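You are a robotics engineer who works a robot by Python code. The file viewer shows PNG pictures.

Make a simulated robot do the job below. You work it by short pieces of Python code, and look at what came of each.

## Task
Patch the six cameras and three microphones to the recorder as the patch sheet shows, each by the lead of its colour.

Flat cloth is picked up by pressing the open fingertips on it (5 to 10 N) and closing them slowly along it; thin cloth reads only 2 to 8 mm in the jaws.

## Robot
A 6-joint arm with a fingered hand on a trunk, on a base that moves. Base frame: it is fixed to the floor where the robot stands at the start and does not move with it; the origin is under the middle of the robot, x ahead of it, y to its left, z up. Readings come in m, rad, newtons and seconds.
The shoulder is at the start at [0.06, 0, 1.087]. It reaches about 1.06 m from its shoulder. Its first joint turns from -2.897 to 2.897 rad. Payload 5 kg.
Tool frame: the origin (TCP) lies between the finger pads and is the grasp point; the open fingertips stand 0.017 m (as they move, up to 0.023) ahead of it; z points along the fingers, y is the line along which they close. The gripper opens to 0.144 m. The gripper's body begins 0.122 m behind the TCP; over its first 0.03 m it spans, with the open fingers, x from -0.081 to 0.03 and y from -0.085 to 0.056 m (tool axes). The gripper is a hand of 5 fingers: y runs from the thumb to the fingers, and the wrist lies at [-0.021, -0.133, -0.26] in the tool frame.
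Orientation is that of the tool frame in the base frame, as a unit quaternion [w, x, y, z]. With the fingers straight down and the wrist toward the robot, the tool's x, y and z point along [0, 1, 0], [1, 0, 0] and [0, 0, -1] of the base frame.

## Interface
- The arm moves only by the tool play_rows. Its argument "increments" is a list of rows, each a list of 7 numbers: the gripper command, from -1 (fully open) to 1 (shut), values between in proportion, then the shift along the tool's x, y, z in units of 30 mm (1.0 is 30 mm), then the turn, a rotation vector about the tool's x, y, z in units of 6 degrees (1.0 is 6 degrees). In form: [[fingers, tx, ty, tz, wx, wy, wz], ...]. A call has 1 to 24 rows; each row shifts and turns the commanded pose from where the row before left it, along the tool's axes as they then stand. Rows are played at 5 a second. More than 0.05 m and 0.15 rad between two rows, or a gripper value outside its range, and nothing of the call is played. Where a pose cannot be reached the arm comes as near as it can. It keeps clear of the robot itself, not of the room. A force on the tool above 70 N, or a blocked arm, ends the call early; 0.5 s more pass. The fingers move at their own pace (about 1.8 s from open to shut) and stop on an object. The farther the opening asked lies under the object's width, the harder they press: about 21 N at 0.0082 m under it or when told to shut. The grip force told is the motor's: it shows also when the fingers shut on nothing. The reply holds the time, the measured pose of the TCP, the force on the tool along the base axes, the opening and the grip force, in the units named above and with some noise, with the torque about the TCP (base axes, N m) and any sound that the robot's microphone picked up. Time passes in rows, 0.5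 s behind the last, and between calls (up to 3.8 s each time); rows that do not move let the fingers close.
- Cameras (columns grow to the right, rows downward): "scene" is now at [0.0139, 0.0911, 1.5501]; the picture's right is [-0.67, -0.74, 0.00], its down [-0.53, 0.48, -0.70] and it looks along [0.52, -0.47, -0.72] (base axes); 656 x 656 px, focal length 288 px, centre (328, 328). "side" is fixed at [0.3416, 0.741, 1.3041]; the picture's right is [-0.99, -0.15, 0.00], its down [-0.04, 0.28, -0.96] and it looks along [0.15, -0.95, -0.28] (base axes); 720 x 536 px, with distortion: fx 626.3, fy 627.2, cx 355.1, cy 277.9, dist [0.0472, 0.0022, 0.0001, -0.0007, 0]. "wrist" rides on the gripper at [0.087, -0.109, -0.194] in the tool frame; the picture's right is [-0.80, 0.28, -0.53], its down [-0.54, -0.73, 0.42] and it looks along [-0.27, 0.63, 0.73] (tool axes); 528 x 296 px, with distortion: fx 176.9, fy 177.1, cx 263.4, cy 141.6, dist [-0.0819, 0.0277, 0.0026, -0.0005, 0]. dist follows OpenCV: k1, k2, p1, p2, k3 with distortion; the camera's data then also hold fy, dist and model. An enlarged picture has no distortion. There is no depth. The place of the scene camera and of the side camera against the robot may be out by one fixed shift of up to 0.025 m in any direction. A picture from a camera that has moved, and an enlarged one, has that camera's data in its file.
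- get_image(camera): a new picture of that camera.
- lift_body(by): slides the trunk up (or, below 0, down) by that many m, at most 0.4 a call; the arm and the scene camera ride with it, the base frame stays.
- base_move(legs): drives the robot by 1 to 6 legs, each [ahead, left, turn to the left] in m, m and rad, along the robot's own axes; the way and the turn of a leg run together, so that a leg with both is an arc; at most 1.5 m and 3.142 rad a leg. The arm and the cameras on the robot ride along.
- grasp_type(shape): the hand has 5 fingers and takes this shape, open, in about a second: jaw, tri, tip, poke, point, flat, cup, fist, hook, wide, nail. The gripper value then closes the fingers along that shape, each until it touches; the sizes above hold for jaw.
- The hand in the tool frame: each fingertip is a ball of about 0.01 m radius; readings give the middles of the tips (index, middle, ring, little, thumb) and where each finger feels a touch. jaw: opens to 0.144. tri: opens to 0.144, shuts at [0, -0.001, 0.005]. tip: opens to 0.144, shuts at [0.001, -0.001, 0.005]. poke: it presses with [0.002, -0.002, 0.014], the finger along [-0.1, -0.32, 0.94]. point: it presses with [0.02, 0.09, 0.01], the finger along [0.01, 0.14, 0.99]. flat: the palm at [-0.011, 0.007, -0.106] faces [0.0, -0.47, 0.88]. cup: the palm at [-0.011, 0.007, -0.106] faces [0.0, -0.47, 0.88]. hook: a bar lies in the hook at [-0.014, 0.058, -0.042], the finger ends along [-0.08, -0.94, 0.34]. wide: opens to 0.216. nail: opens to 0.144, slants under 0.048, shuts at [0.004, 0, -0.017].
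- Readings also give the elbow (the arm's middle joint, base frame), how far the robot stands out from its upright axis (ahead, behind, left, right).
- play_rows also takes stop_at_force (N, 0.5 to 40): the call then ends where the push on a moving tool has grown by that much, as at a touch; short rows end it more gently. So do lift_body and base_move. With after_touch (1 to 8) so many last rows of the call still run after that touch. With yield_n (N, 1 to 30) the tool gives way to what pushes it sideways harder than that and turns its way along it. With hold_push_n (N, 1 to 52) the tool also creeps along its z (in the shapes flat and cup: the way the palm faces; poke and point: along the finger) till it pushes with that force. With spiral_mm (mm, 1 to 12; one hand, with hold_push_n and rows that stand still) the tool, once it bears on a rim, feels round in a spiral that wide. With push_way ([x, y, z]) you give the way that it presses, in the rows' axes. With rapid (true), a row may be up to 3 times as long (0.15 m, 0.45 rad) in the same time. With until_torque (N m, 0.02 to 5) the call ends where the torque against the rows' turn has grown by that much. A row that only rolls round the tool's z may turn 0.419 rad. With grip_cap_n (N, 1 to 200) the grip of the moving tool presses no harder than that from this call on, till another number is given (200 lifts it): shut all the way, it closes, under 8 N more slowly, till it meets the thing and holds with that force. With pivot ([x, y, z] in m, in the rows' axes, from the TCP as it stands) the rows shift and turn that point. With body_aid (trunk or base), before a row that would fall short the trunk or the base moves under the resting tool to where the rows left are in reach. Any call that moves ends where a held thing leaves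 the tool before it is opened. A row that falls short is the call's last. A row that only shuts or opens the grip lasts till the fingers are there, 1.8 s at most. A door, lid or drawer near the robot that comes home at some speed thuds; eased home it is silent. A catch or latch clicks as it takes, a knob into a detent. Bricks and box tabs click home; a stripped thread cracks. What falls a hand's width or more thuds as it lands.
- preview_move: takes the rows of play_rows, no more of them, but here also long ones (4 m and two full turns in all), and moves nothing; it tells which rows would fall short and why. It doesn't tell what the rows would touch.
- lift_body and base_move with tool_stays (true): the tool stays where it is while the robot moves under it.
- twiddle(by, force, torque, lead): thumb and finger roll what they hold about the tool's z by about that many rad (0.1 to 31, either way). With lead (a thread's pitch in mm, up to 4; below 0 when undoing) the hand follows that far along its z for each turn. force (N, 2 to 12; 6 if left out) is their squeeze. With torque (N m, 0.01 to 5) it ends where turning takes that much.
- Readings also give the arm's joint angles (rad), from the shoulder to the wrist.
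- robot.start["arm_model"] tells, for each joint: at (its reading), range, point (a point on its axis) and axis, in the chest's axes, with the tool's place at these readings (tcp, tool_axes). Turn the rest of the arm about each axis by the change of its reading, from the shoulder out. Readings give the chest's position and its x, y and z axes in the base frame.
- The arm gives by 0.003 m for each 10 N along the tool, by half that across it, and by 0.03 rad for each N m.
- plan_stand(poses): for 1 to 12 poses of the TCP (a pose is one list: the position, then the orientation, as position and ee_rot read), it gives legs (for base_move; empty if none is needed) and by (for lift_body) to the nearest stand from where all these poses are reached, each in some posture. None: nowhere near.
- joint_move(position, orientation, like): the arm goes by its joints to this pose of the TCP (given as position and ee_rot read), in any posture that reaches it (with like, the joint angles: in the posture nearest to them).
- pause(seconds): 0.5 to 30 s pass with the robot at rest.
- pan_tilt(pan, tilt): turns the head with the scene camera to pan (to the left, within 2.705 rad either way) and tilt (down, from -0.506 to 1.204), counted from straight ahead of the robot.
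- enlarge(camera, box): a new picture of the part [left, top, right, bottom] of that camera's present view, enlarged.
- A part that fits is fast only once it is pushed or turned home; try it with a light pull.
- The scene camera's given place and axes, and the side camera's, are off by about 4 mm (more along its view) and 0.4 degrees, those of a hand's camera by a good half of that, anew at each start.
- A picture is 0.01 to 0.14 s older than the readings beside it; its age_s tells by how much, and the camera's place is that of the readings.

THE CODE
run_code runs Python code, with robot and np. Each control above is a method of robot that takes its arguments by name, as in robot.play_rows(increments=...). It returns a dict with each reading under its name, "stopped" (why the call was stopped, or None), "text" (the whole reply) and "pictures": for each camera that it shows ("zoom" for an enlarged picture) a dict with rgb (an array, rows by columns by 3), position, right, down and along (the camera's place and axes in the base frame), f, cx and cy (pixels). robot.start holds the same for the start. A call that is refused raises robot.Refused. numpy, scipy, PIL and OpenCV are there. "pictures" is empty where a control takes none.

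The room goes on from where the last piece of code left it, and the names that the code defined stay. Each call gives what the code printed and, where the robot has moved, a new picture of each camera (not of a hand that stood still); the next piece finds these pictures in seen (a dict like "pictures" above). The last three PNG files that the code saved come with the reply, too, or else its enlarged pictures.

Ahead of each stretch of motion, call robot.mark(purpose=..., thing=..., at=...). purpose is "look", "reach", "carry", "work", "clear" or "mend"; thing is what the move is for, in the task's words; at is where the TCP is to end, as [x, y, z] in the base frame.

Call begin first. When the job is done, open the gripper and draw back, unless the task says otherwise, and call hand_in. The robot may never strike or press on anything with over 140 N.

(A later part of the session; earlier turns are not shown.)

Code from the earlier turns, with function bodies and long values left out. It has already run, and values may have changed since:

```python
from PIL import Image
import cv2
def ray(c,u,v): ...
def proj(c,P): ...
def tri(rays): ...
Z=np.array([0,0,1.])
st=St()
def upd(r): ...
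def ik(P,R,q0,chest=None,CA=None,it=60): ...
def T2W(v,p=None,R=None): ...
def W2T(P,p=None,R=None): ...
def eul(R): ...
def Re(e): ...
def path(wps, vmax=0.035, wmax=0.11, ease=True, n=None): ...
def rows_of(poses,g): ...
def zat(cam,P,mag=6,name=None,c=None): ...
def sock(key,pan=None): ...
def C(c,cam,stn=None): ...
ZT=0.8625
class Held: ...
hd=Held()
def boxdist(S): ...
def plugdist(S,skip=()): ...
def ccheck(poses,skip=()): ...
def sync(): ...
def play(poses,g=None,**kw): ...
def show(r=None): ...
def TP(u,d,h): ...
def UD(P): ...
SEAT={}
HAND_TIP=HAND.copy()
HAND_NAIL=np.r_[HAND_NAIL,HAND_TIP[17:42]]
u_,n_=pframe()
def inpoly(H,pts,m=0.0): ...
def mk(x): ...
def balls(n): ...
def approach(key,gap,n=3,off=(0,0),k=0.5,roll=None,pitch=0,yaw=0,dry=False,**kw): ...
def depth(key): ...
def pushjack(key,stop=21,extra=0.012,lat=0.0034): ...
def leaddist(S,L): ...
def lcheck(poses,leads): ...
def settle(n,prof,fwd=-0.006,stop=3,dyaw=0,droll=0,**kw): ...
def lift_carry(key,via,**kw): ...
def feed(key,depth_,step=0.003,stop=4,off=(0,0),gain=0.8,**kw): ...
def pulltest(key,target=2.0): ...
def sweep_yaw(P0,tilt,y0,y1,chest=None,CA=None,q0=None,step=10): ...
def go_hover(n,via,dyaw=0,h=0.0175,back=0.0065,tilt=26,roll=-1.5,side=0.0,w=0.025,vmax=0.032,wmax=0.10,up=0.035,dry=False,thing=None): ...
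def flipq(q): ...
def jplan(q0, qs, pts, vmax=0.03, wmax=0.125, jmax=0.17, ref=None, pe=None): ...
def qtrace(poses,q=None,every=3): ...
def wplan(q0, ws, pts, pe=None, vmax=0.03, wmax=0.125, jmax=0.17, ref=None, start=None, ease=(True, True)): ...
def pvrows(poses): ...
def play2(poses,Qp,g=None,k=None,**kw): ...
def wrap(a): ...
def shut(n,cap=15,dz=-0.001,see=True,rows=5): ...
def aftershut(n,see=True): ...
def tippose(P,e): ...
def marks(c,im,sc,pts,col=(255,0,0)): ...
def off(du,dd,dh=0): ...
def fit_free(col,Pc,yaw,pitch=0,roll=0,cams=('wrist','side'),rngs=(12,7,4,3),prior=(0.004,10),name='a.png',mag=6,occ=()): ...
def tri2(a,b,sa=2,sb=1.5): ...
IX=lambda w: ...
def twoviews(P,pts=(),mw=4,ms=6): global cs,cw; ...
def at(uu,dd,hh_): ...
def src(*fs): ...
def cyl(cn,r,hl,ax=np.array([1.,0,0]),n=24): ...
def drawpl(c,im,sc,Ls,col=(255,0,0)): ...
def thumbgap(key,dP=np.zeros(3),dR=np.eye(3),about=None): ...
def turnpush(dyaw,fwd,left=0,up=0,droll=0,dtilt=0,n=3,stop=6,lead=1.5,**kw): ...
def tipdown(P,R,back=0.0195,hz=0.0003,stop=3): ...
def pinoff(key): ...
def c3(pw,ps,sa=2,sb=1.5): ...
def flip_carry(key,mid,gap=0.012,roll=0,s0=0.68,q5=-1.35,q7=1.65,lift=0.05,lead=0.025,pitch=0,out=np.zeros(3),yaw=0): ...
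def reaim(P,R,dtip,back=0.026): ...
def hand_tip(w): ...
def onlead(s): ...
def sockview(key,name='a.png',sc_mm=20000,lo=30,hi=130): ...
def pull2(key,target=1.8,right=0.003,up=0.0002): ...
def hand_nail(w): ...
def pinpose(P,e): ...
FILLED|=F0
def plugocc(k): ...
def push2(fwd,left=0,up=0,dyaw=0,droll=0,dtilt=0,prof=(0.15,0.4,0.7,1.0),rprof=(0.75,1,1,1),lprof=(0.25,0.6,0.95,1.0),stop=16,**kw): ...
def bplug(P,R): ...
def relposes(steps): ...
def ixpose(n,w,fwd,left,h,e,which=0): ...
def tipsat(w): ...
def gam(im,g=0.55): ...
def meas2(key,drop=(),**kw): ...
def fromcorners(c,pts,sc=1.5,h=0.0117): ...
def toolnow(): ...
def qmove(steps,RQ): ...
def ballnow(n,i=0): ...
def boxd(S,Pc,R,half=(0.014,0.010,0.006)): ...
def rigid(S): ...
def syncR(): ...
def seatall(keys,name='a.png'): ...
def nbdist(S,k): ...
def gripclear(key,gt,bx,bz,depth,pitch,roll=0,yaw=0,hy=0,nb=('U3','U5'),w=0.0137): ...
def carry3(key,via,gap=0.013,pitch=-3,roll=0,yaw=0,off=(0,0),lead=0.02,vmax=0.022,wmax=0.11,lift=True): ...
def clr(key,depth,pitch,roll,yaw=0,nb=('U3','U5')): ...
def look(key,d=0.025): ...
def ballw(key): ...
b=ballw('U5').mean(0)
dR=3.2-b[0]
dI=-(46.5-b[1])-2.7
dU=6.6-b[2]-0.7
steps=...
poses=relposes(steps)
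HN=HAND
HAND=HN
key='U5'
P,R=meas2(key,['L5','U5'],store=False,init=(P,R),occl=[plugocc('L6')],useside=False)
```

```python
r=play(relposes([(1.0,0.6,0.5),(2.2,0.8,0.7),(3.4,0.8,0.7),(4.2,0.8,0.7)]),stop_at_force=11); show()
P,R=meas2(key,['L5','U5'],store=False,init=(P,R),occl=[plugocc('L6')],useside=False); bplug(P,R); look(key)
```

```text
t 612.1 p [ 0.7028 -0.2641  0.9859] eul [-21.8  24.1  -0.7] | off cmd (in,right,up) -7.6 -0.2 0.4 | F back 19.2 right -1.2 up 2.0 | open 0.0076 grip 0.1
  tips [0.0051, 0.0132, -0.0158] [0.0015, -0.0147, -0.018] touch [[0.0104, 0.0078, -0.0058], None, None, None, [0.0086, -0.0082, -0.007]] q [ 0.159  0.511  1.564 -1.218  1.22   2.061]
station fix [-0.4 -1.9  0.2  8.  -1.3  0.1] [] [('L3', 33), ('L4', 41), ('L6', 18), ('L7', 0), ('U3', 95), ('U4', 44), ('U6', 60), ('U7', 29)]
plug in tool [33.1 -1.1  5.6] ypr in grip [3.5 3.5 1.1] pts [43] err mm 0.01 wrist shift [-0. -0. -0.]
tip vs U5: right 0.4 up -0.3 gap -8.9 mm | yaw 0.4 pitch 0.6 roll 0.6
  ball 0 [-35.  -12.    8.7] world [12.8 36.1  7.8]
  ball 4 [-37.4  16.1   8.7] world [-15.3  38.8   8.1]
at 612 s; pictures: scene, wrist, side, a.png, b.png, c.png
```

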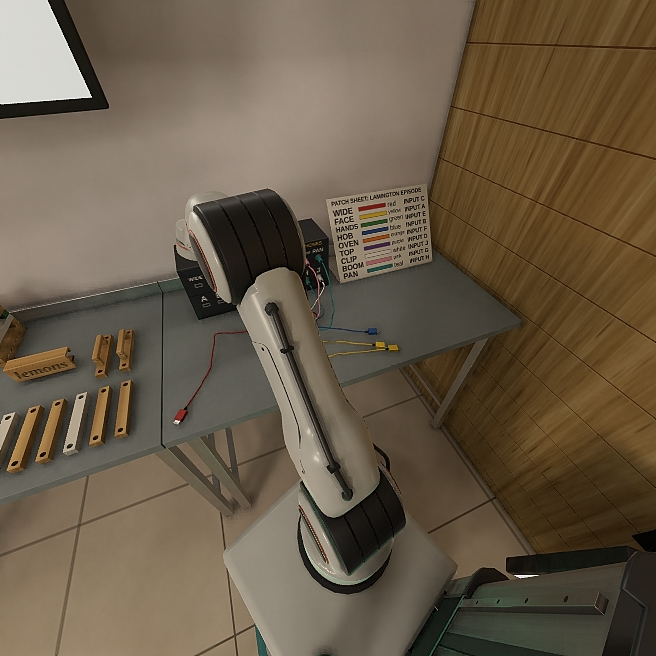

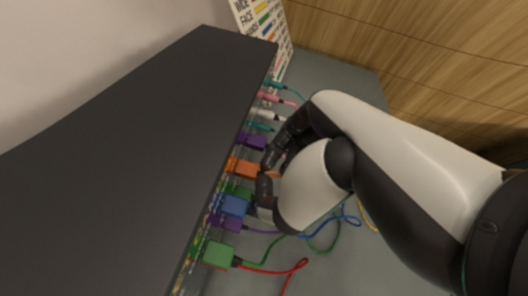

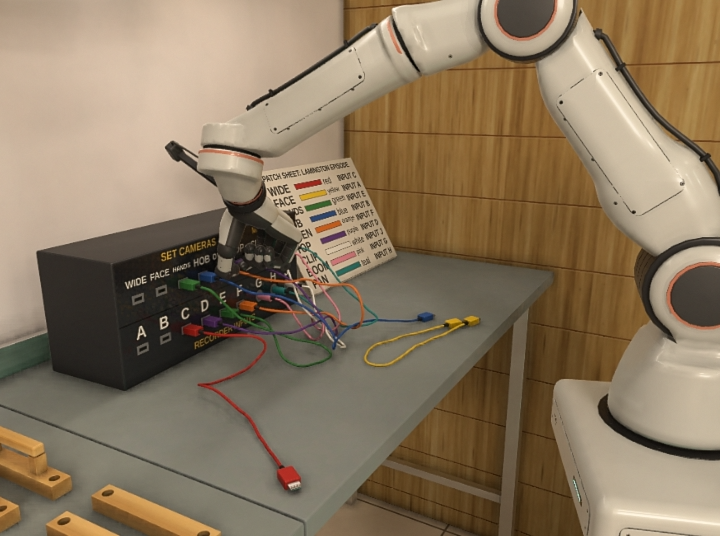

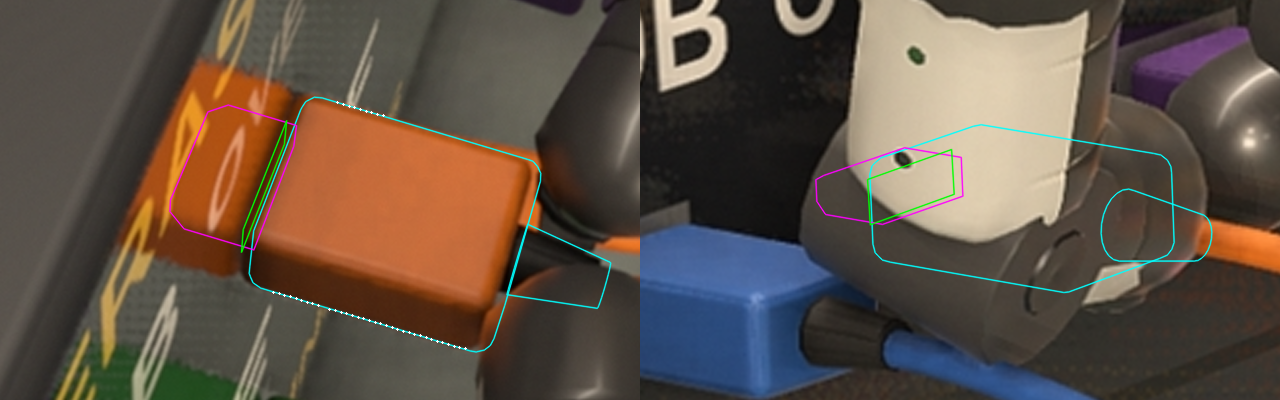

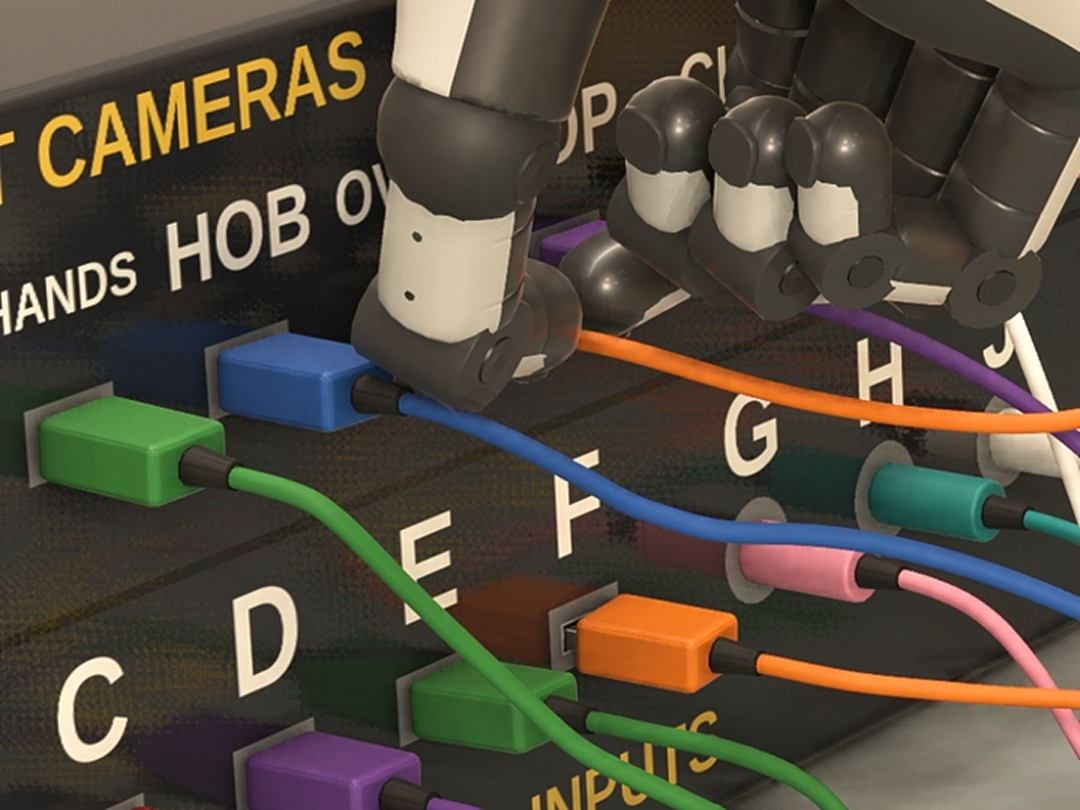

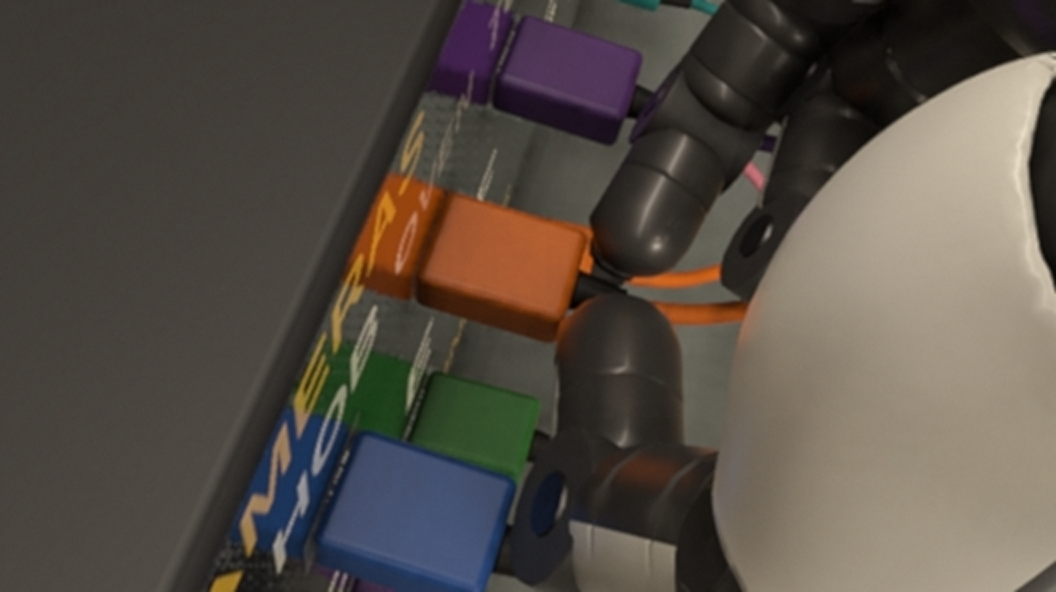

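```python
e0=eul(st.cR)
pre=relposes([(-5,0,0),(-11,0,2),(-17,0,8)]); p0=st.cp.copy(); st.cp=pre[-1][0]
poses=pre+path([pinpose(TP(0.238,0.08,0.165),[-20,26,-1]),pinpose(TP(0.245,0.15,0.175),[-12,30,-2])],vmax=0.028); st.cp=p0
m=ccheck(poses[2:]); assert m[2]<0.001
robot.mark(purpose='clear',thing='orange plug in OVEN',at=list(poses[-1][0]))
r=play(poses); show(); sync()
seatall(['U5','U4','U3','L6','U6','U7'],'c.png')
twoviews(TP(0.28,0.09,0.09),[],mw=2.5,ms=3.5)
```

```text
rows 7, box 36 mm (row 0, ball 0), plugs 9 mm (row 0, ball 2), table 140, joint step 0.13, ik err 0.0000, q [ 0.17  0.09  0.    2.1  -1.34  0.95  2.28]
t 614.5 p [ 0.5929 -0.2399  1.0177] eul [-12.1  30.   -2. ] | off cmd (in,right,up) -1.4 -0.5 -0.8 | F back 0.6 right 0.1 up -1.1 | open 0.0079 grip 0.0
  tips [0.0051, 0.0145, -0.0157] [0.004, -0.015, -0.0178] touch None q [ 0.166  0.084  2.112 -1.346  0.949  2.295]
U5 orange gap to panel -0.1 mm, right 0.0 up 0.2, yaw 0.4 pitch -0.3 roll -1.3 [89]
U4 blue gap to panel 0.5 mm, right 0.0 up 0.1, yaw -1.1 pitch 0.6 roll 1.9 [94]
U3 green gap to panel 0.9 mm, right 0.0 up 0.0, yaw -0.6 pitch 2.8 roll 0.4 [97]
L6 orange gap to panel 2.7 mm, right 0.0 up 0.1, yaw 8.4 pitch 3.4 roll -0.5 [86]
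U6 purple gap to panel -0.0 mm, right 0.0 up 0.0, yaw -0.7 pitch 1.6 roll 0.6 [85]
U7 white gap to panel -1.1 mm, right 0.0 up 0.2, yaw 0.3 pitch 0.4 roll -0.0 [74]
at 614 s; pictures: scene, wrist, side, c.png, a.png, b.png
```

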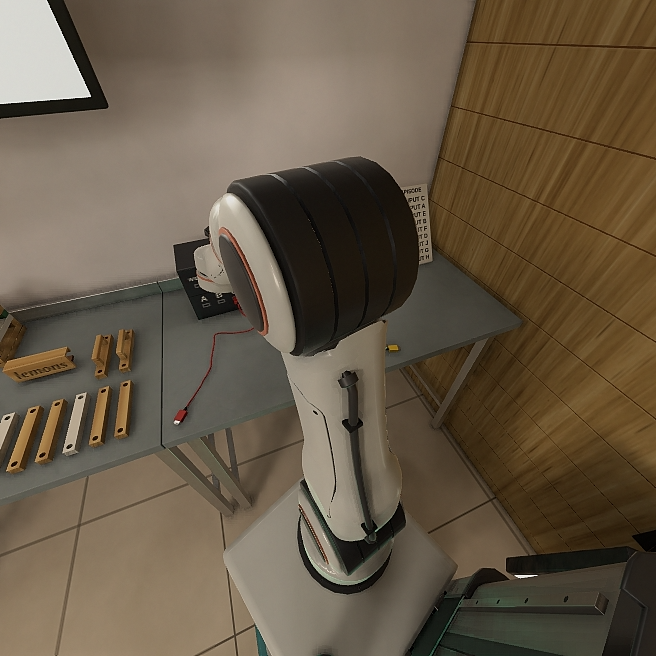

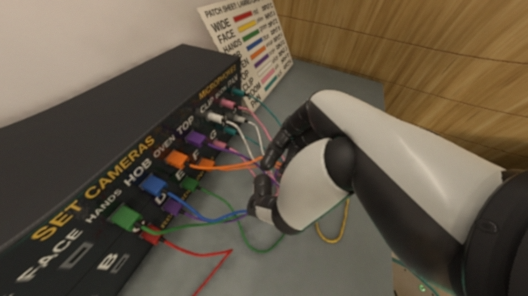

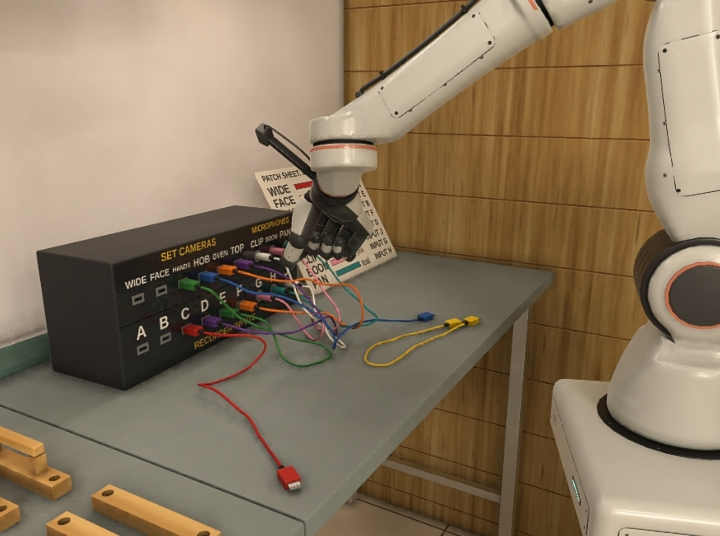

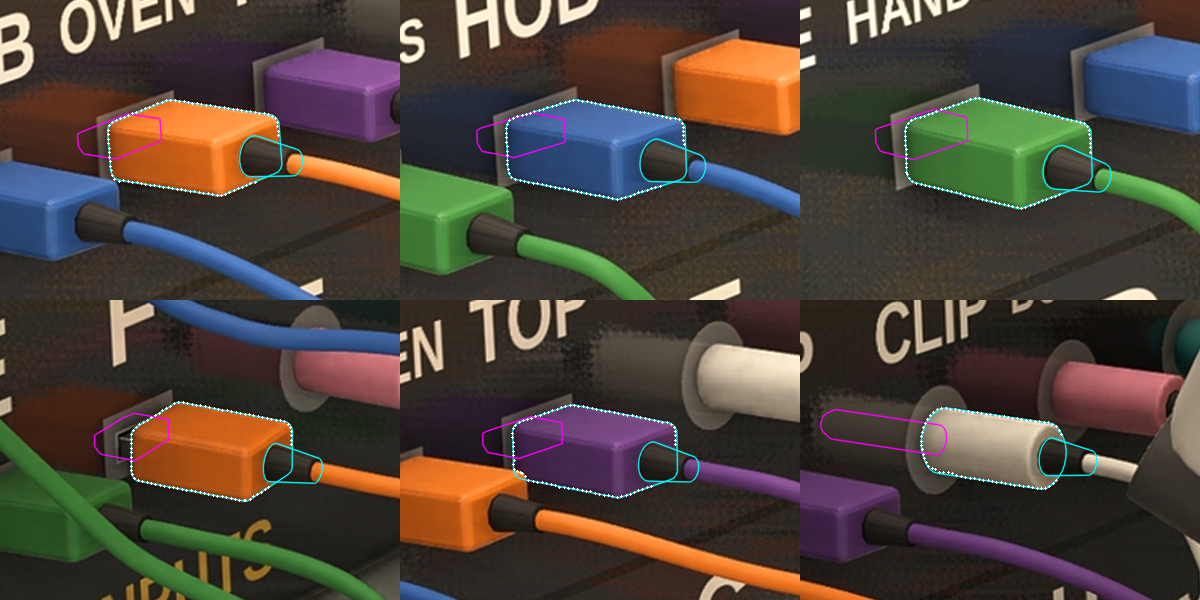

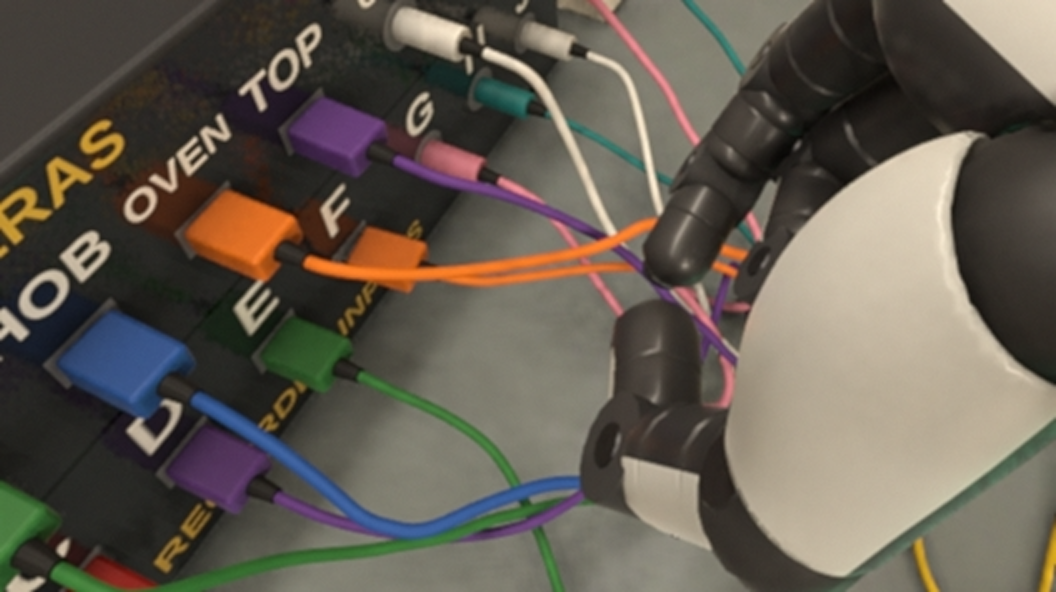

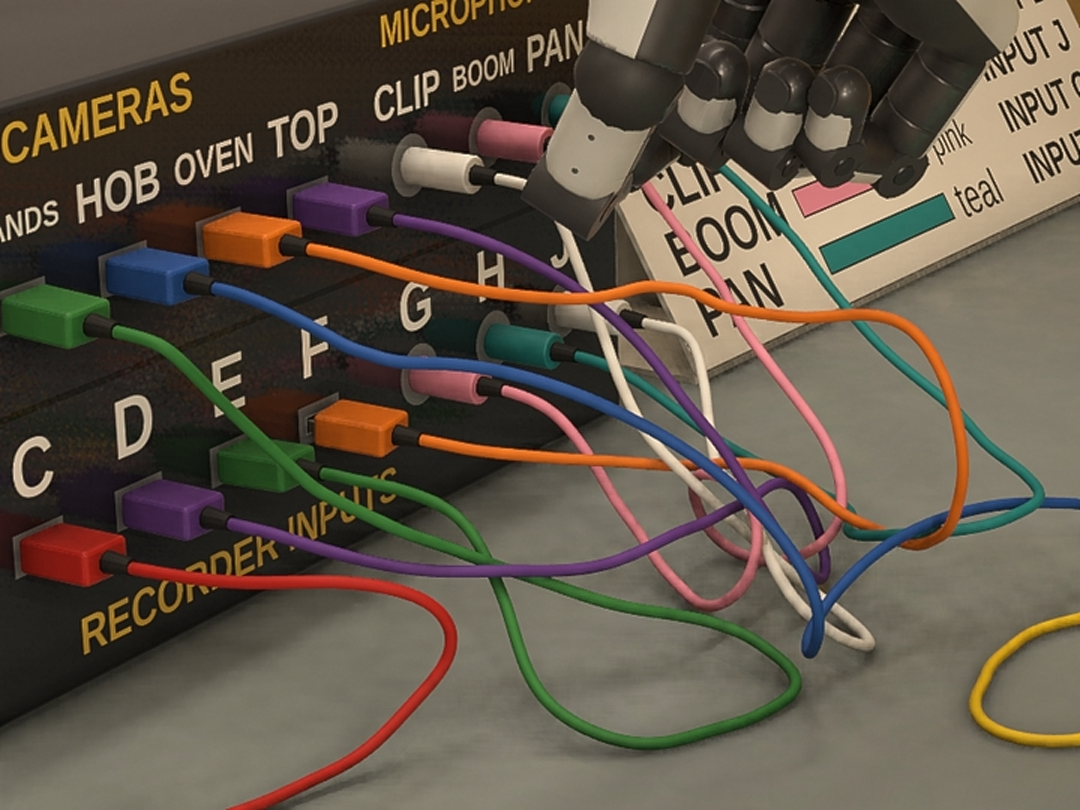

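```python
print('blue'); BU=c3([(192,398),(240,425),(300,467),(350,512),(400,530),(450,520),(510,494),(575,484)],[(213,287),(260,303),(310,327),(360,351),(410,362),(470,367),(540,380),(620,410),(700,455),(760,515),(805,580)])
print('orangeU'); OU=c3([(305,262),(360,274),(440,272),(520,262),(590,248),(645,226)],[(305,247),(360,262),(430,282),(500,294),(580,297),(620,293),(655,287),(690,291)])
print('purpleU'); PU=c3([(393,160),(450,180),(520,202),(590,232),(640,268),(700,330),(730,360)],[(393,217),(450,228),(510,252),(570,288),(620,328),(670,385),(720,455),(760,520)])
print('whiteU'); WU=c3([(483,52),(520,66),(550,100),(580,170),(610,230)],[(497,180),(525,185),(550,205),(575,255),(600,320),(625,390),(660,445),(700,485)])
print('orangeF'); OF=c3([(445,277),(500,279),(570,271),(635,267)],[(420,438),(480,450),(560,460),(640,463),(720,464),(770,468)])
print('pinkG'); KG=c3([(498,182),(540,205),(580,245),(620,312)],[(503,391),(545,405),(585,445),(620,505),(660,565),(700,603)])
print((HAND_TIP*1000).round(0)); print((HAND_NAIL[16:]*1000).round(0))
```

```text
blue
[0.184 0.036 0.134] 0.6
[0.184 0.052 0.132] 0.2
[0.181 0.072 0.129] 0.0
[0.177 0.09  0.126] 0.2
[0.18  0.104 0.123] 0.0
[0.188 0.113 0.119] 0.2
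[0.201 0.124 0.116] 0.2
[0.213 0.139 0.111] 0.1
orangeU
[0.233 0.036 0.135] 0.1
[0.238 0.052 0.132] 0.2
[0.253 0.07  0.123] 0.1
[0.271 0.089 0.117] 0.2
[0.288 0.108 0.114] 0.1
[0.305 0.122 0.114] 0.0
purpleU
[0.279 0.037 0.135] 0.2
[0.281 0.058 0.133] 0.1
[0.289 0.081 0.125] 0.2
[0.298 0.104 0.109] 0.2
[0.301 0.123 0.093] 0.1
[0.303 0.15  0.063] 0.1
[0.31  0.164 0.037] 0.1
whiteU
[0.342 0.036 0.133] 0.6
[0.345 0.05  0.13 ] 0.1
[0.345 0.063 0.116] 0.0
[0.33  0.084 0.099] 0.0
[0.33  0.098 0.065] 0.0
orangeF
[0.287 0.041 0.053] 0.1
[0.298 0.061 0.048] 0.1
[0.318 0.085 0.042] 0.2
[0.333 0.11  0.041] 0.2
pinkG
[0.34  0.037 0.054] 0.3
[0.339 0.058 0.05 ] 0.0
[0.339 0.079 0.031] 0.1
[0.323 0.108 0.015] 0.1
[[   0.  -24.    4.   11.]
 [   0.  -28.  -10.   14.]
 [   0.  -35.  -24.   16.]
 [   0.  -38.  -40.   14.]
 [   1.  -40.  -56.   15.]
 [   2.  -42.  -72.   16.]
 [   5.  -40.  -90.   20.]
 [   7.  -38. -108.   21.]
 [   8.  -36. -125.   22.]
 [   0.   22.    5.   10.]
 [   0.   28.   -4.   12.]
 [   0.   36.  -13.   13.]
 [   2.   45.  -28.   12.]
 [   4.   55.  -45.   15.]
 [   6.   50.  -65.   13.]
 [   8.   45.  -82.   14.]
 [  10.   40. -100.   16.]
 [ -14.   12.  -45.   13.]
 [ -14.   30.  -46.   14.]
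 [ -14.   48.  -46.   14.]
 [ -37.    0.  -58.   13.]
 [ -38.   20.  -56.   14.]
 [ -40.   40.  -55.   14.]
 [ -56.   -8.  -69.   13.]
 [ -61.    7.  -66.   14.]
 [ -66.   22.  -63.   14.]
 [ -62.   15.  -90.   18.]
 [ -58.   -3. -110.   22.]
 [ -55.  -20. -130.   26.]
 [ -20.    0. -125.   35.]
 [ -20.  -25. -138.   36.]
 [ -21.  -50. -150.   36.]
 [ -21.  -70. -176.   33.]
 [ -21.  -82. -192.   33.]
 [ -21.  -93. -207.   33.]
 [ -21. -105. -223.   33.]
 [  20.  -85. -185.    9.]
 [  35.  -92. -189.    9.]
 [  50. -100. -192.    9.]
 [  65. -108. -196.    9.]
 [  80. -115. -200.    9.]
 [  91. -118. -205.   20.]
 [  -4.  -27.   12.    6.]
 [   4.  -27.   12.    6.]
 [   0.   24.   12.    6.]]
[[   8.   49.  -88.   14.]
 [  10.   42. -105.   16.]
 [ -14.   12.  -45.   13.]
 [ -14.   30.  -46.   14.]
 [ -14.   48.  -46.   14.]
 [ -37.    0.  -58.   13.]
 [ -38.   20.  -56.   14.]
 [ -40.   40.  -55.   14.]
 [ -56.   -8.  -69.   13.]
 [ -61.    7.  -66.   14.]
 [ -66.   22.  -63.   14.]
 [ -62.   15.  -90.   18.]
 [ -58.   -3. -110.   22.]
 [ -55.  -20. -130.   26.]
 [ -20.    0. -125.   35.]
 [ -20.  -25. -138.   36.]
 [ -21.  -50. -150.   36.]
 [ -21.  -70. -176.   33.]
 [ -21.  -82. -192.   33.]
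 [ -21.  -93. -207.   33.]
 [ -21. -105. -223.   33.]
 [  20.  -85. -185.    9.]
 [  35.  -92. -189.    9.]
 [  50. -100. -192.    9.]
 [  65. -108. -196.    9.]
 [  80. -115. -200.    9.]
 [  91. -118. -205.   20.]]
at 614 s; pictures: none, as the robot has not moved
```

```python
robot.mark(purpose='mend',thing='skewed orange plug in input F',at=list(sock('L6')-n_*0.04))
upd(robot.grasp_type(shape='point')); st.g=-1; show(); print(np.array(st.r['fingertips'])*1000)
X=T2W([0,0.02,-0.06])
z0=zat('wrist',X,1.3); cw=C(z0,'wrist'); Image.fromarray(gam(cv2.resize(z0['rgb'],None,fx=2,fy=2,interpolation=cv2.INTER_CUBIC),0.7)).save('a.png')
z1=zat('side',X,3.5); cs=C(z1,'side'); Image.fromarray(gam(cv2.resize(z1['rgb'],None,fx=1.5,fy=1.5,interpolation=cv2.INTER_CUBIC),0.7)).save('b.png')
```

```text
t 616.1 p [ 0.5928 -0.2396  1.0179] eul [-12.1  29.9  -1.9] | off cmd (in,right,up) -1.7 -0.6 -0.3 | F back 0.3 right 0.4 up 0.5 | open 0.0 grip 0.1
  tips [0.0196, 0.0911, -0.0009] [0.0259, 0.0464, -0.0386] touch None q [ 0.166  0.084  2.11  -1.34   0.953  2.29 ]
[[ 19.6  91.1  -0.9]
 [-13.7 -12.  -74.8]
 [-36.2 -14.8 -83.2]
 [-53.1 -14.2 -88.1]
 [ 25.9  46.4 -38.6]]
at 616 s; pictures: scene, wrist, side, a.png, b.png
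```

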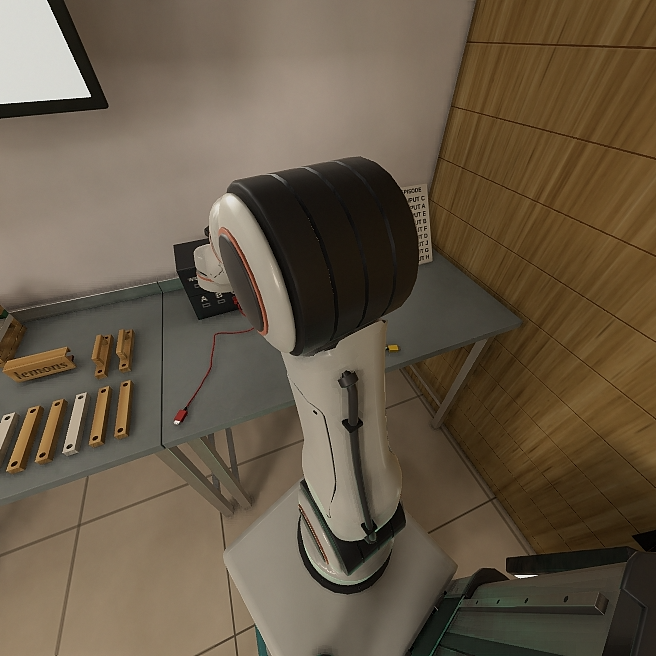

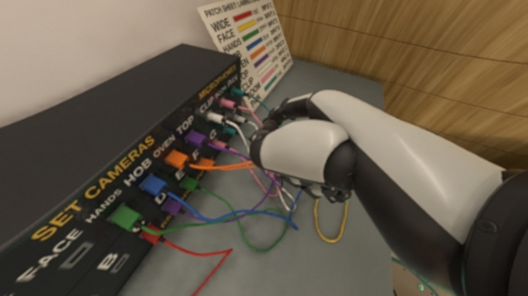

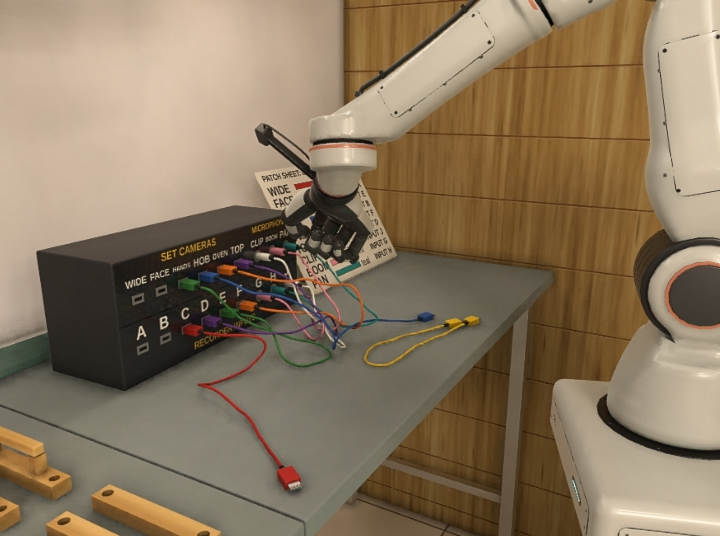

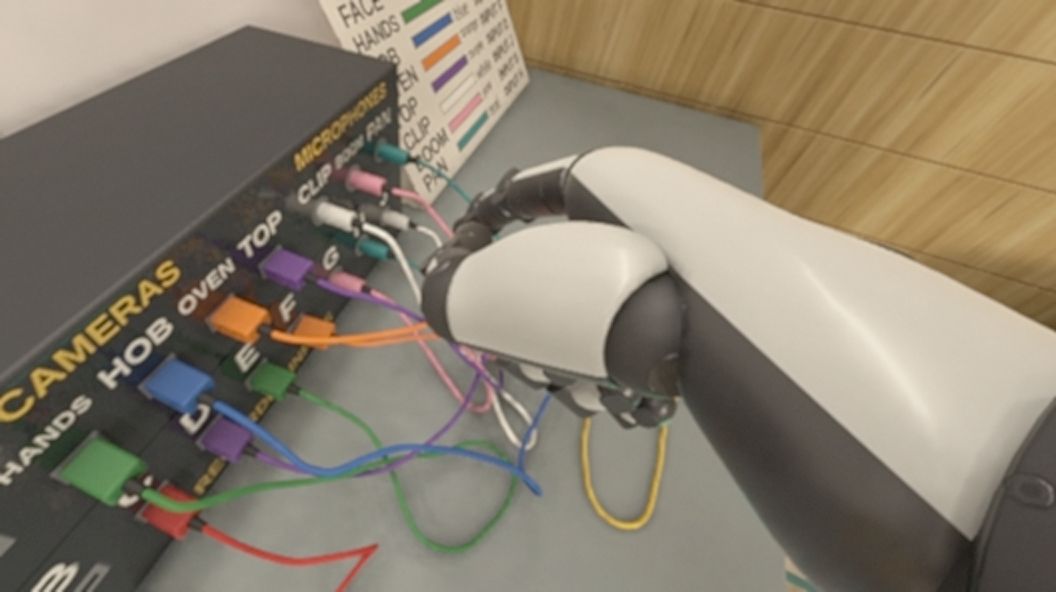

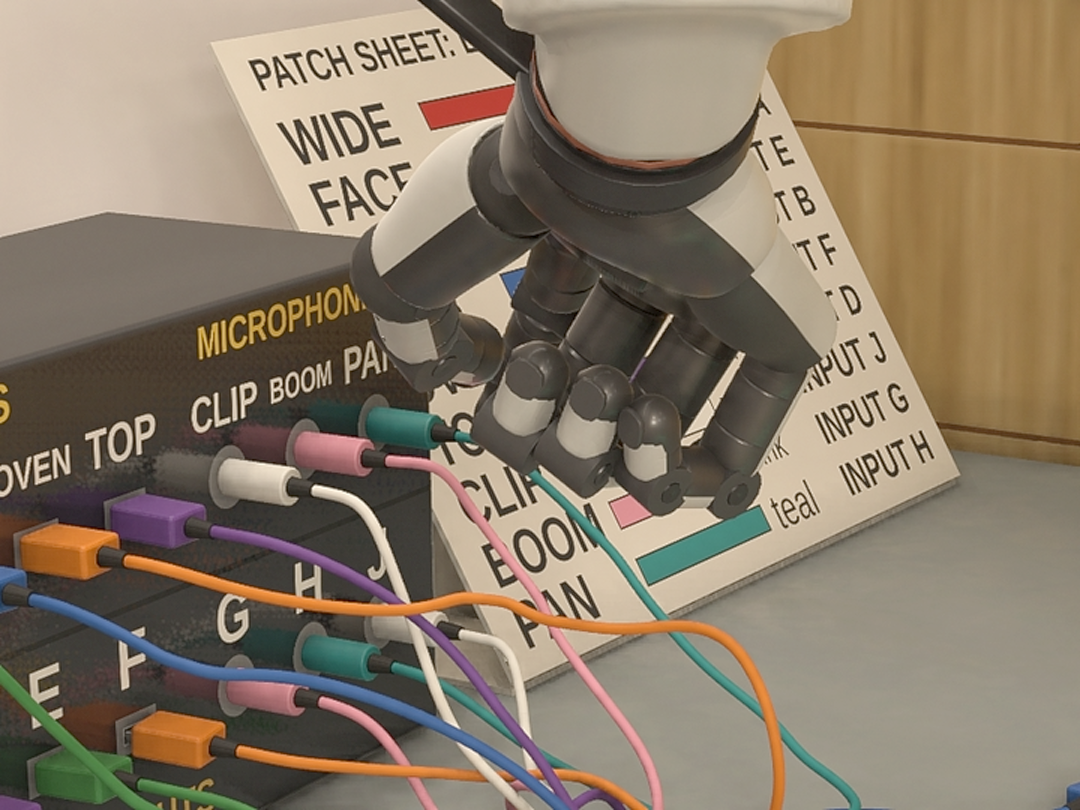

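```python
HP=np.array([[19.6,91.1,-0.9,9],[19.4,89.3,-13,9.5],[19,87,-26,10.5],[17.5,80,-41,10.5],[15.5,72,-56,12],[13.5,60,-74,12],[11,48,-92,15],
 [25.9,46.4,-38.6,10],[26.5,33,-37,10.5],[27,19,-36,12],[25,5,-49,12],[23,-8,-62,15],[18,-18,-82,19],[13,-27,-102,21],[8,-36,-125,22],
 [-13.7,-12,-74.8,9],[-14,-2,-60,10],[-14,10,-44,13],[-14,28,-45,13],[-14,46,-47,14],[-14,44,-70,12],[-36.2,-14.8,-83.2,9],[-37,-3,-56,13],[-38,18,-54,13],[-40,38,-54,14],[-53.1,-14.2,-88.1,9],[-56,-9,-66,12],[-61,6,-64,12],[-66,22,-62,13]])/1000
HAND_POINT=np.r_[HP,HAND_TIP[26:42]]
def drawS(c,im,sc,S):
    im=im.copy()
    for s in S:
        uv=(proj(c,s[:3])+.5)*sc-.5; r=s[3]*c['f']*sc/((s[:3]-c['position'])@c['along']); cv2.circle(im,(int(uv[0]),int(uv[1])),int(r),(0,255,0),1,cv2.LINE_AA)
    return im
S=np.c_[st.p+HP[:,:3]@st.R.T,HP[:,3]]
z0=zat('wrist',T2W([0,0.03,-0.05]),2.2); cw=C(z0,'wrist'); Image.fromarray(drawS(cw,gam(cv2.resize(z0['rgb'],None,fx=2,fy=2,interpolation=cv2.INTER_CUBIC),0.6),2,S[:15])).save('a.png')
z1=zat('side',T2W([0,0.02,-0.06]),5); cs=C(z1,'side'); Image.fromarray(drawS(cs,gam(cv2.resize(z1['rgb'],None,fx=1.5,fy=1.5,interpolation=cv2.INTER_CUBIC),0.6),1.5,S)).save('b.png')
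```

```text
at 616 s; pictures: a.png, b.png
```

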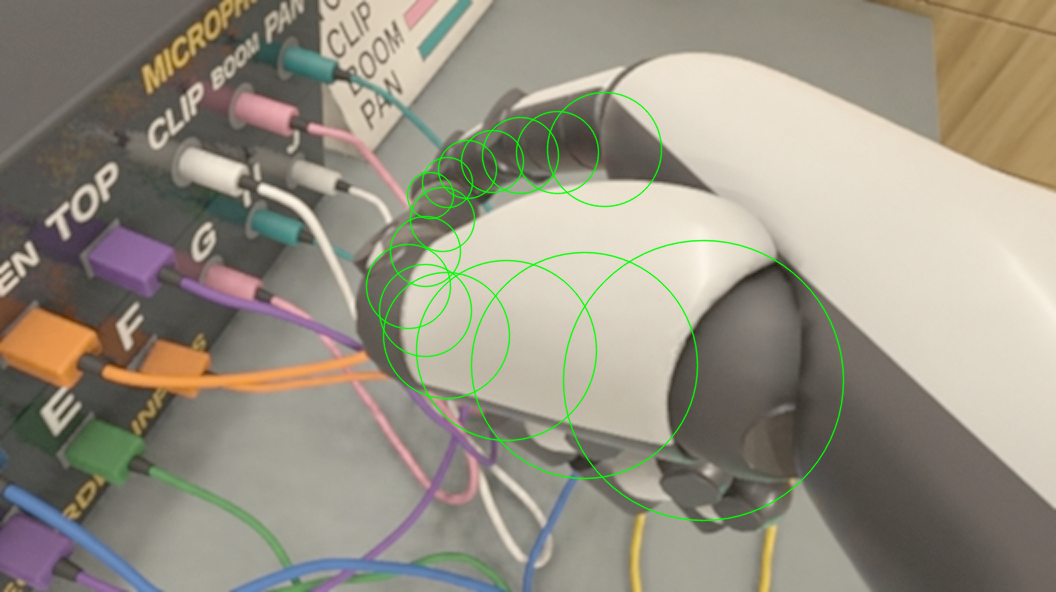

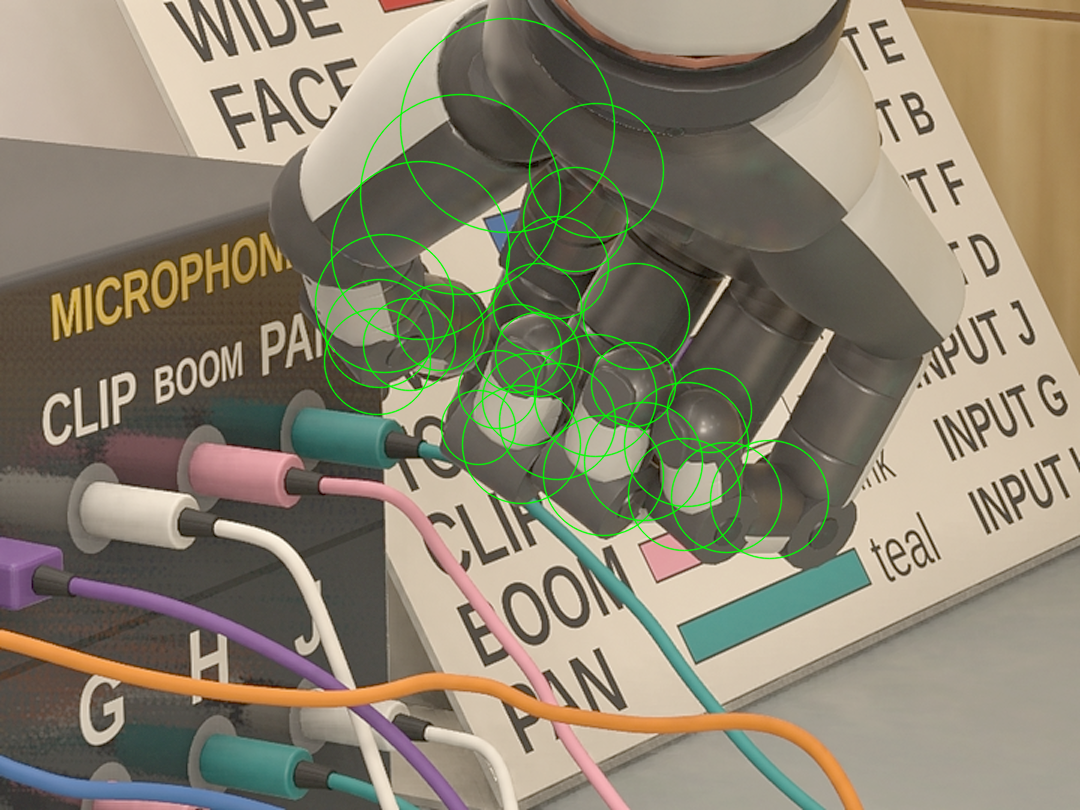

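```python
for a,b in [((425,305),(318,218)),((760,360),(490,100)),((392,262),(380,350)),((515,125),(545,280))]:
    X,e=tri([ray(cw,a[0]/2,a[1]/2),ray(cs,b[0]/1.5,b[1]/1.5)])[:2]; print((W2T(X)*1000).round(1),np.round(e,4))
```

```text
[ 39.2 -19.1 -77.3] [0.0027 0.0027]
[  11.   -40.1 -133.3] [0.0039 0.0039]
[ 31.8  27.8 -32.6] [0.0018 0.0018]
[ 19.4  87.9 -48.2] [0.0037 0.0037]
at 616 s; pictures: none, as the robot has not moved
```

```python
HP[3:7]=np.array([[18.8,85,-41,10.5],[18.5,81,-56,12],[17,67,-75,12],[15,52,-94,15]])/1000
HP[8:15]=np.array([[28,33,-38,10.5],[30,20,-38,12],[31,4,-54,12.5],[32,-13,-72,16],[25,-22,-92,19],[17,-31,-112,21],[10,-39,-130,22]])/1000
HAND_POINT=np.r_[HP,HAND_TIP[26:42]]; PINCH_POINT=np.array([0.0196,0.0911,-0.0009])
HAND,PINCH=HAND_POINT,PINCH_POINT; st.shape='point'
def dense(L,ext=(),ds=0.005):
    L=np.array(list(L)+[TP(*e) for e in ext]); s=np.r_[0,np.cumsum(np.linalg.norm(np.diff(L,axis=0),axis=1))]; ss=np.arange(0,s[-1],ds)
    return np.c_[[np.interp(ss,s,L[:,i]) for i in range(3)]].T,ss
LD=dict(blue=dense(BU,[(0.24,0.175,0.09),(0.27,0.21,0.05)]),orange=dense(OU,[(0.36,0.15,0.112),(0.40,0.18,0.105)]),purple=dense(PU),white=dense(WU),pinkU=dense([TP(0.388,0.038,0.135),TP(0.39,0.06,0.128),TP(0.385,0.10,0.085),TP(0.38,0.13,0.04)]),oF=dense(OF))
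def sweep(S,a):
    out={}
    for k,(X,s) in LD.items():
        D=S[None,:,:3]-X[:,None,:]; b=D@a; c2=(D**2).sum(2)-b**2; r2=(S[:,3]+0.0023)**2; t=np.where(c2<r2,b+np.sqrt(np.maximum(r2-c2,0)),0).max(1); t=np.maximum(t,0)
        j=np.argmax(t/(s+0.015)); out[k]=(t[j],s[j])
    return out
BF=sock('L6')-n_*0.0368-u_*0.009+Z*0.0073; res=[]
for yw in range(-45,31,7):
  for tl in range(10,61,5):
    for ro in range(-10,51,5):
        R=Re([yw,tl,ro]); P=BF-R@PINCH_POINT; S=np.c_[P+HAND_POINT[:,:3]@R.T,HAND_POINT[:,3]]
        dr=min(plugdist(S,skip=('L6',)).min(),boxdist(S).min(),(S[:,2]-S[:,3]).min()-ZT)
        if dr<0.004: continue
        a=R@np.array([0.01,0.14,0.99]); a=a/np.linalg.norm(a)
        o=sweep(S,a); cost=sum((t/(s+0.015))**2 for k,(t,s) in o.items())
        res.append((cost,yw,tl,ro,dr,o))
res.sort(key=lambda x:x[0])
for c,yw,tl,ro,dr,o in res[:25]: print(round(c,2),yw,tl,ro,'rigid %.0f'%(dr*1000),{k:(int(t*1000),int(s*1000)) for k,(t,s) in o.items() if t>0})
```

```text
0.04 18 15 -5 rigid 16 {'blue': (14, 70), 'orange': (5, 45)}
0.05 18 10 -5 rigid 14 {'blue': (16, 65), 'orange': (5, 35)}
0.06 25 10 -5 rigid 13 {'blue': (12, 80), 'orange': (17, 75)}
0.12 -10 30 35 rigid 17 {'orange': (35, 90), 'purple': (2, 45)}
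0.13 -24 30 40 rigid 10 {'orange': (16, 35), 'purple': (9, 50)}
0.14 -31 35 45 rigid 14 {'blue': (17, 160), 'orange': (18, 45), 'purple': (13, 60)}
0.14 -38 35 50 rigid 14 {'blue': (25, 160), 'orange': (20, 55), 'purple': (15, 65)}
0.14 -3 25 30 rigid 15 {'orange': (16, 30), 'purple': (4, 35)}
0.14 -24 35 40 rigid 16 {'blue': (10, 155), 'orange': (18, 40), 'purple': (12, 55)}
0.15 -10 35 35 rigid 21 {'orange': (45, 105), 'purple': (5, 50)}
0.16 -17 25 35 rigid 6 {'orange': (16, 30), 'purple': (7, 40)}
0.16 -17 35 35 rigid 18 {'blue': (6, 160), 'orange': (22, 50), 'purple': (12, 50)}
0.16 -17 30 35 rigid 12 {'orange': (18, 35), 'purple': (10, 45)}
0.17 -17 45 40 rigid 21 {'blue': (15, 170), 'orange': (48, 115), 'purple': (11, 65)}
0.17 11 15 -5 rigid 16 {'blue': (25, 50), 'orange': (6, 40)}
0.17 25 20 -10 rigid 21 {'blue': (32, 95), 'orange': (20, 55)}
0.17 -24 45 45 rigid 21 {'blue': (21, 175), 'orange': (33, 75), 'purple': (13, 70)}
0.18 -3 20 30 rigid 9 {'orange': (16, 25), 'purple': (3, 25)}
0.18 -10 35 30 rigid 21 {'blue': (3, 135), 'orange': (24, 50), 'purple': (12, 50)}
0.19 -10 30 30 rigid 16 {'orange': (19, 35), 'purple': (10, 40)}
0.19 25 15 -10 rigid 19 {'blue': (32, 90), 'orange': (18, 45)}
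0.2 11 20 -5 rigid 19 {'blue': (44, 115), 'orange': (18, 50)}
0.2 -17 40 35 rigid 21 {'blue': (17, 170), 'orange': (28, 60), 'purple': (14, 60)}
0.2 -24 40 40 rigid 21 {'blue': (21, 165), 'orange': (28, 60), 'purple': (14, 60)}
0.2 -31 45 50 rigid 21 {'blue': (28, 175), 'orange': (34, 75), 'purple': (16, 75)}
at 616 s; pictures: none, as the robot has not moved
```

```python
sync(); key='L6'; _,PF_,RF_=SEAT['L6']
eF=[-10,30,35]; R=Re(eF); a=R@np.array([0.01,0.14,0.99]); a/=np.linalg.norm(a)
B0=PF_+RF_@[-0.043,0.0105,0.0062]; print(UD(B0),UD(st.p+st.R@PINCH),UD(B0-a*0.11))
posesA=path([pinpose(B0-a*0.112,[-10,30,26]),pinpose(B0-a*0.085,eF),pinpose(B0-a*0.055,eF)],vmax=0.02,wmax=0.10)
ccheck(posesA); lcheck(posesA,[LD[k][0] for k in ('blue','orange','purple','white')])
posesB=[(B0-a*s-R@PINCH,R) for s in (0.045,0.035,0.025,0.015,0.008,0.003,0)]
q=st.q.copy()
for P,Q in posesA: q,_=ik(P,Q,q)
q0=st.q.copy(); st.q=q; ccheck(posesB,skip=('L6',)); lcheck(posesB,[LD[k][0] for k in ('blue','orange','purple','white','oF')]); st.q=q0
print(robot.preview_move(increments=rows_of(posesA+posesB,-1))['text'][:100])
```

```text
[0.276  0.0471 0.0587] [0.3332 0.1197 0.1714] [0.333  0.0887 0.143 ]
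rows 11, box 59 mm (row 10, ball 0), plugs 34 mm (row 9, ball 2), table 92, joint step 0.28, ik err 0.0001, q [0.57 0.17 0.   1.99 0.18 0.59 0.78]
leads [[83, 49, 61, 64], [88, 49, 60, 59], [92, 48, 56, 52], [95, 47, 52, 44], [96, 44, 46, 37], [97, 41, 40, 30], [95, 38, 32, 23], [88, 33, 21, 14], [72, 22, 15, 11], [61, 13, 14, 11], [58, 9, 14, 10]]
rows 7, box 38 mm (row 6, ball 0), plugs 28 mm (row 6, ball 9), table 50, joint step 0.02, ik err 0.0001, q [0.5  0.27 0.   1.98 0.21 0.47 0.86]
leads [[49, 2, 9, 10, 33], [41, -3, 2, 10, 25], [32, -7, 0, 10, 17], [23, -6, 0, 10, 9], [17, -8, 3, 12, 5], [13, -9, 1, 14, 3], [10, -7, 0, 15, 2]]
every row is in reach
fingertips at the last pose, as now bent (base frame): [[0.675, -0.301, 0.918]
at 616 s; pictures: scene, wrist, side
```

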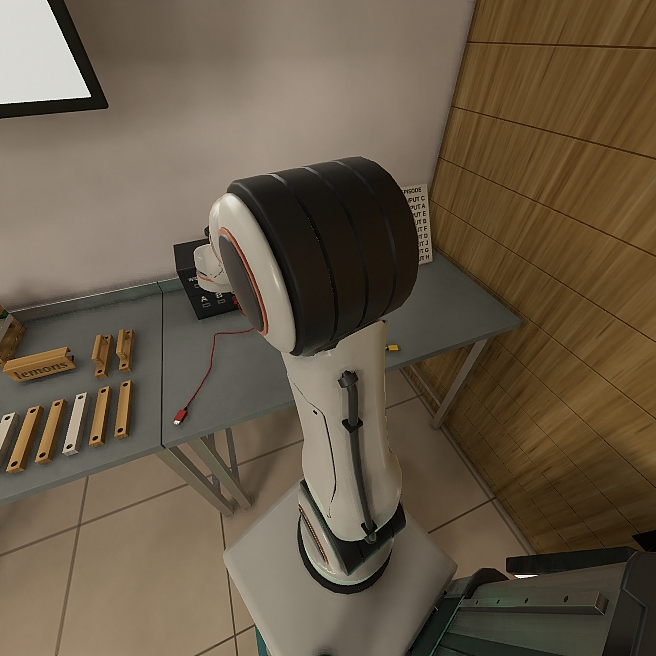

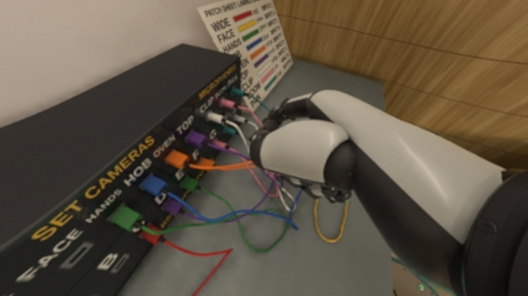

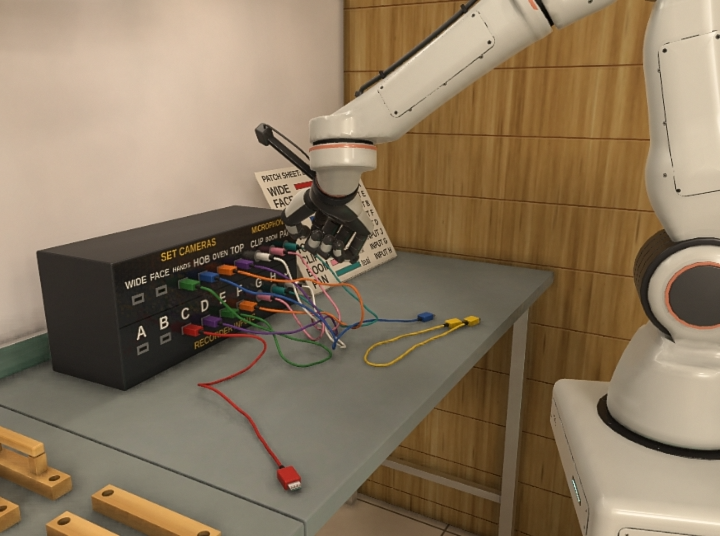

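```python
posesA=path([pinpose(B0-a*0.112,[-10,30,26]),pinpose(B0-a*0.085,eF),pinpose(B0-a*0.055,eF)],vmax=0.018,wmax=0.075)
ccheck(posesA)
robot.mark(purpose='mend',thing='skewed orange plug in input F',at=list(B0-R@PINCH))
r=play(posesA,-1); show()
if np.linalg.norm(st.p-st.cp)<0.005:
    r=play([(B0-a*s-R@PINCH,R) for s in (0.047,0.038,0.029,0.02,0.013,0.009)],-1,stop_at_force=2.5); show()
def fb():
    b=T2W(st.r['fingertips'][0]); _,P_,R_=SEAT['L6']; print('ball in plug',(R_.T@(b-P_)*1000).round(1),'vs socket',((UD(b)-UD(sock('L6')))*1000).round(1)); return b
b=fb()
z=zat('side',sock('L6')-n_*0.04+Z*0.03,5); c=C(z,'side'); Image.fromarray(drawS(c,cv2.resize(z['rgb'],None,fx=1.5,fy=1.5,interpolation=cv2.INTER_CUBIC),1.5,[np.r_[b,0.009]])).save('b.png')
z=zat('wrist',sock('L6')-n_*0.04+Z*0.02,3.5); c=C(z,'wrist'); Image.fromarray(drawS(c,cv2.resize(z['rgb'],None,fx=2,fy=2,interpolation=cv2.INTER_CUBIC),2,[np.r_[b,0.009]])).save('c.png')
```

```text
rows 13, box 59 mm (row 12, ball 0), plugs 34 mm (row 11, ball 2), table 92, joint step 0.22, ik err 0.0001, q [0.57 0.17 0.   1.99 0.18 0.59 0.78]
t 619.1 p [ 0.6174 -0.2419  0.9942] eul [-10.   29.7  35.2] | off cmd (in,right,up) 0.3 1.8 -1.2 | F back -0.8 right 0.8 up -0.2 | open 0.0 grip 0.1
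  tips [0.0193, 0.089, 0.0002] [0.0248, 0.0439, -0.0384] touch None q [0.576 0.175 1.976 0.182 0.6   0.77 ]
t 621.5 p [ 0.6408 -0.2239  0.9602] eul [-10.   29.7  35.2] | off cmd (in,right,up) -0.9 1.0 0.1 | F back 1.5 right -0.0 up -1.5 | open 0.0 grip 0.1
  tips [0.0193, 0.089, 0.0002] [0.0248, 0.0439, -0.0384] touch None q [0.517 0.251 1.97  0.199 0.504 0.845]
ball in plug [-48.1   8.   13.2] vs socket [-0.8 52.2 10.3]
at 621 s; pictures: scene, wrist, side, b.png, c.png
```

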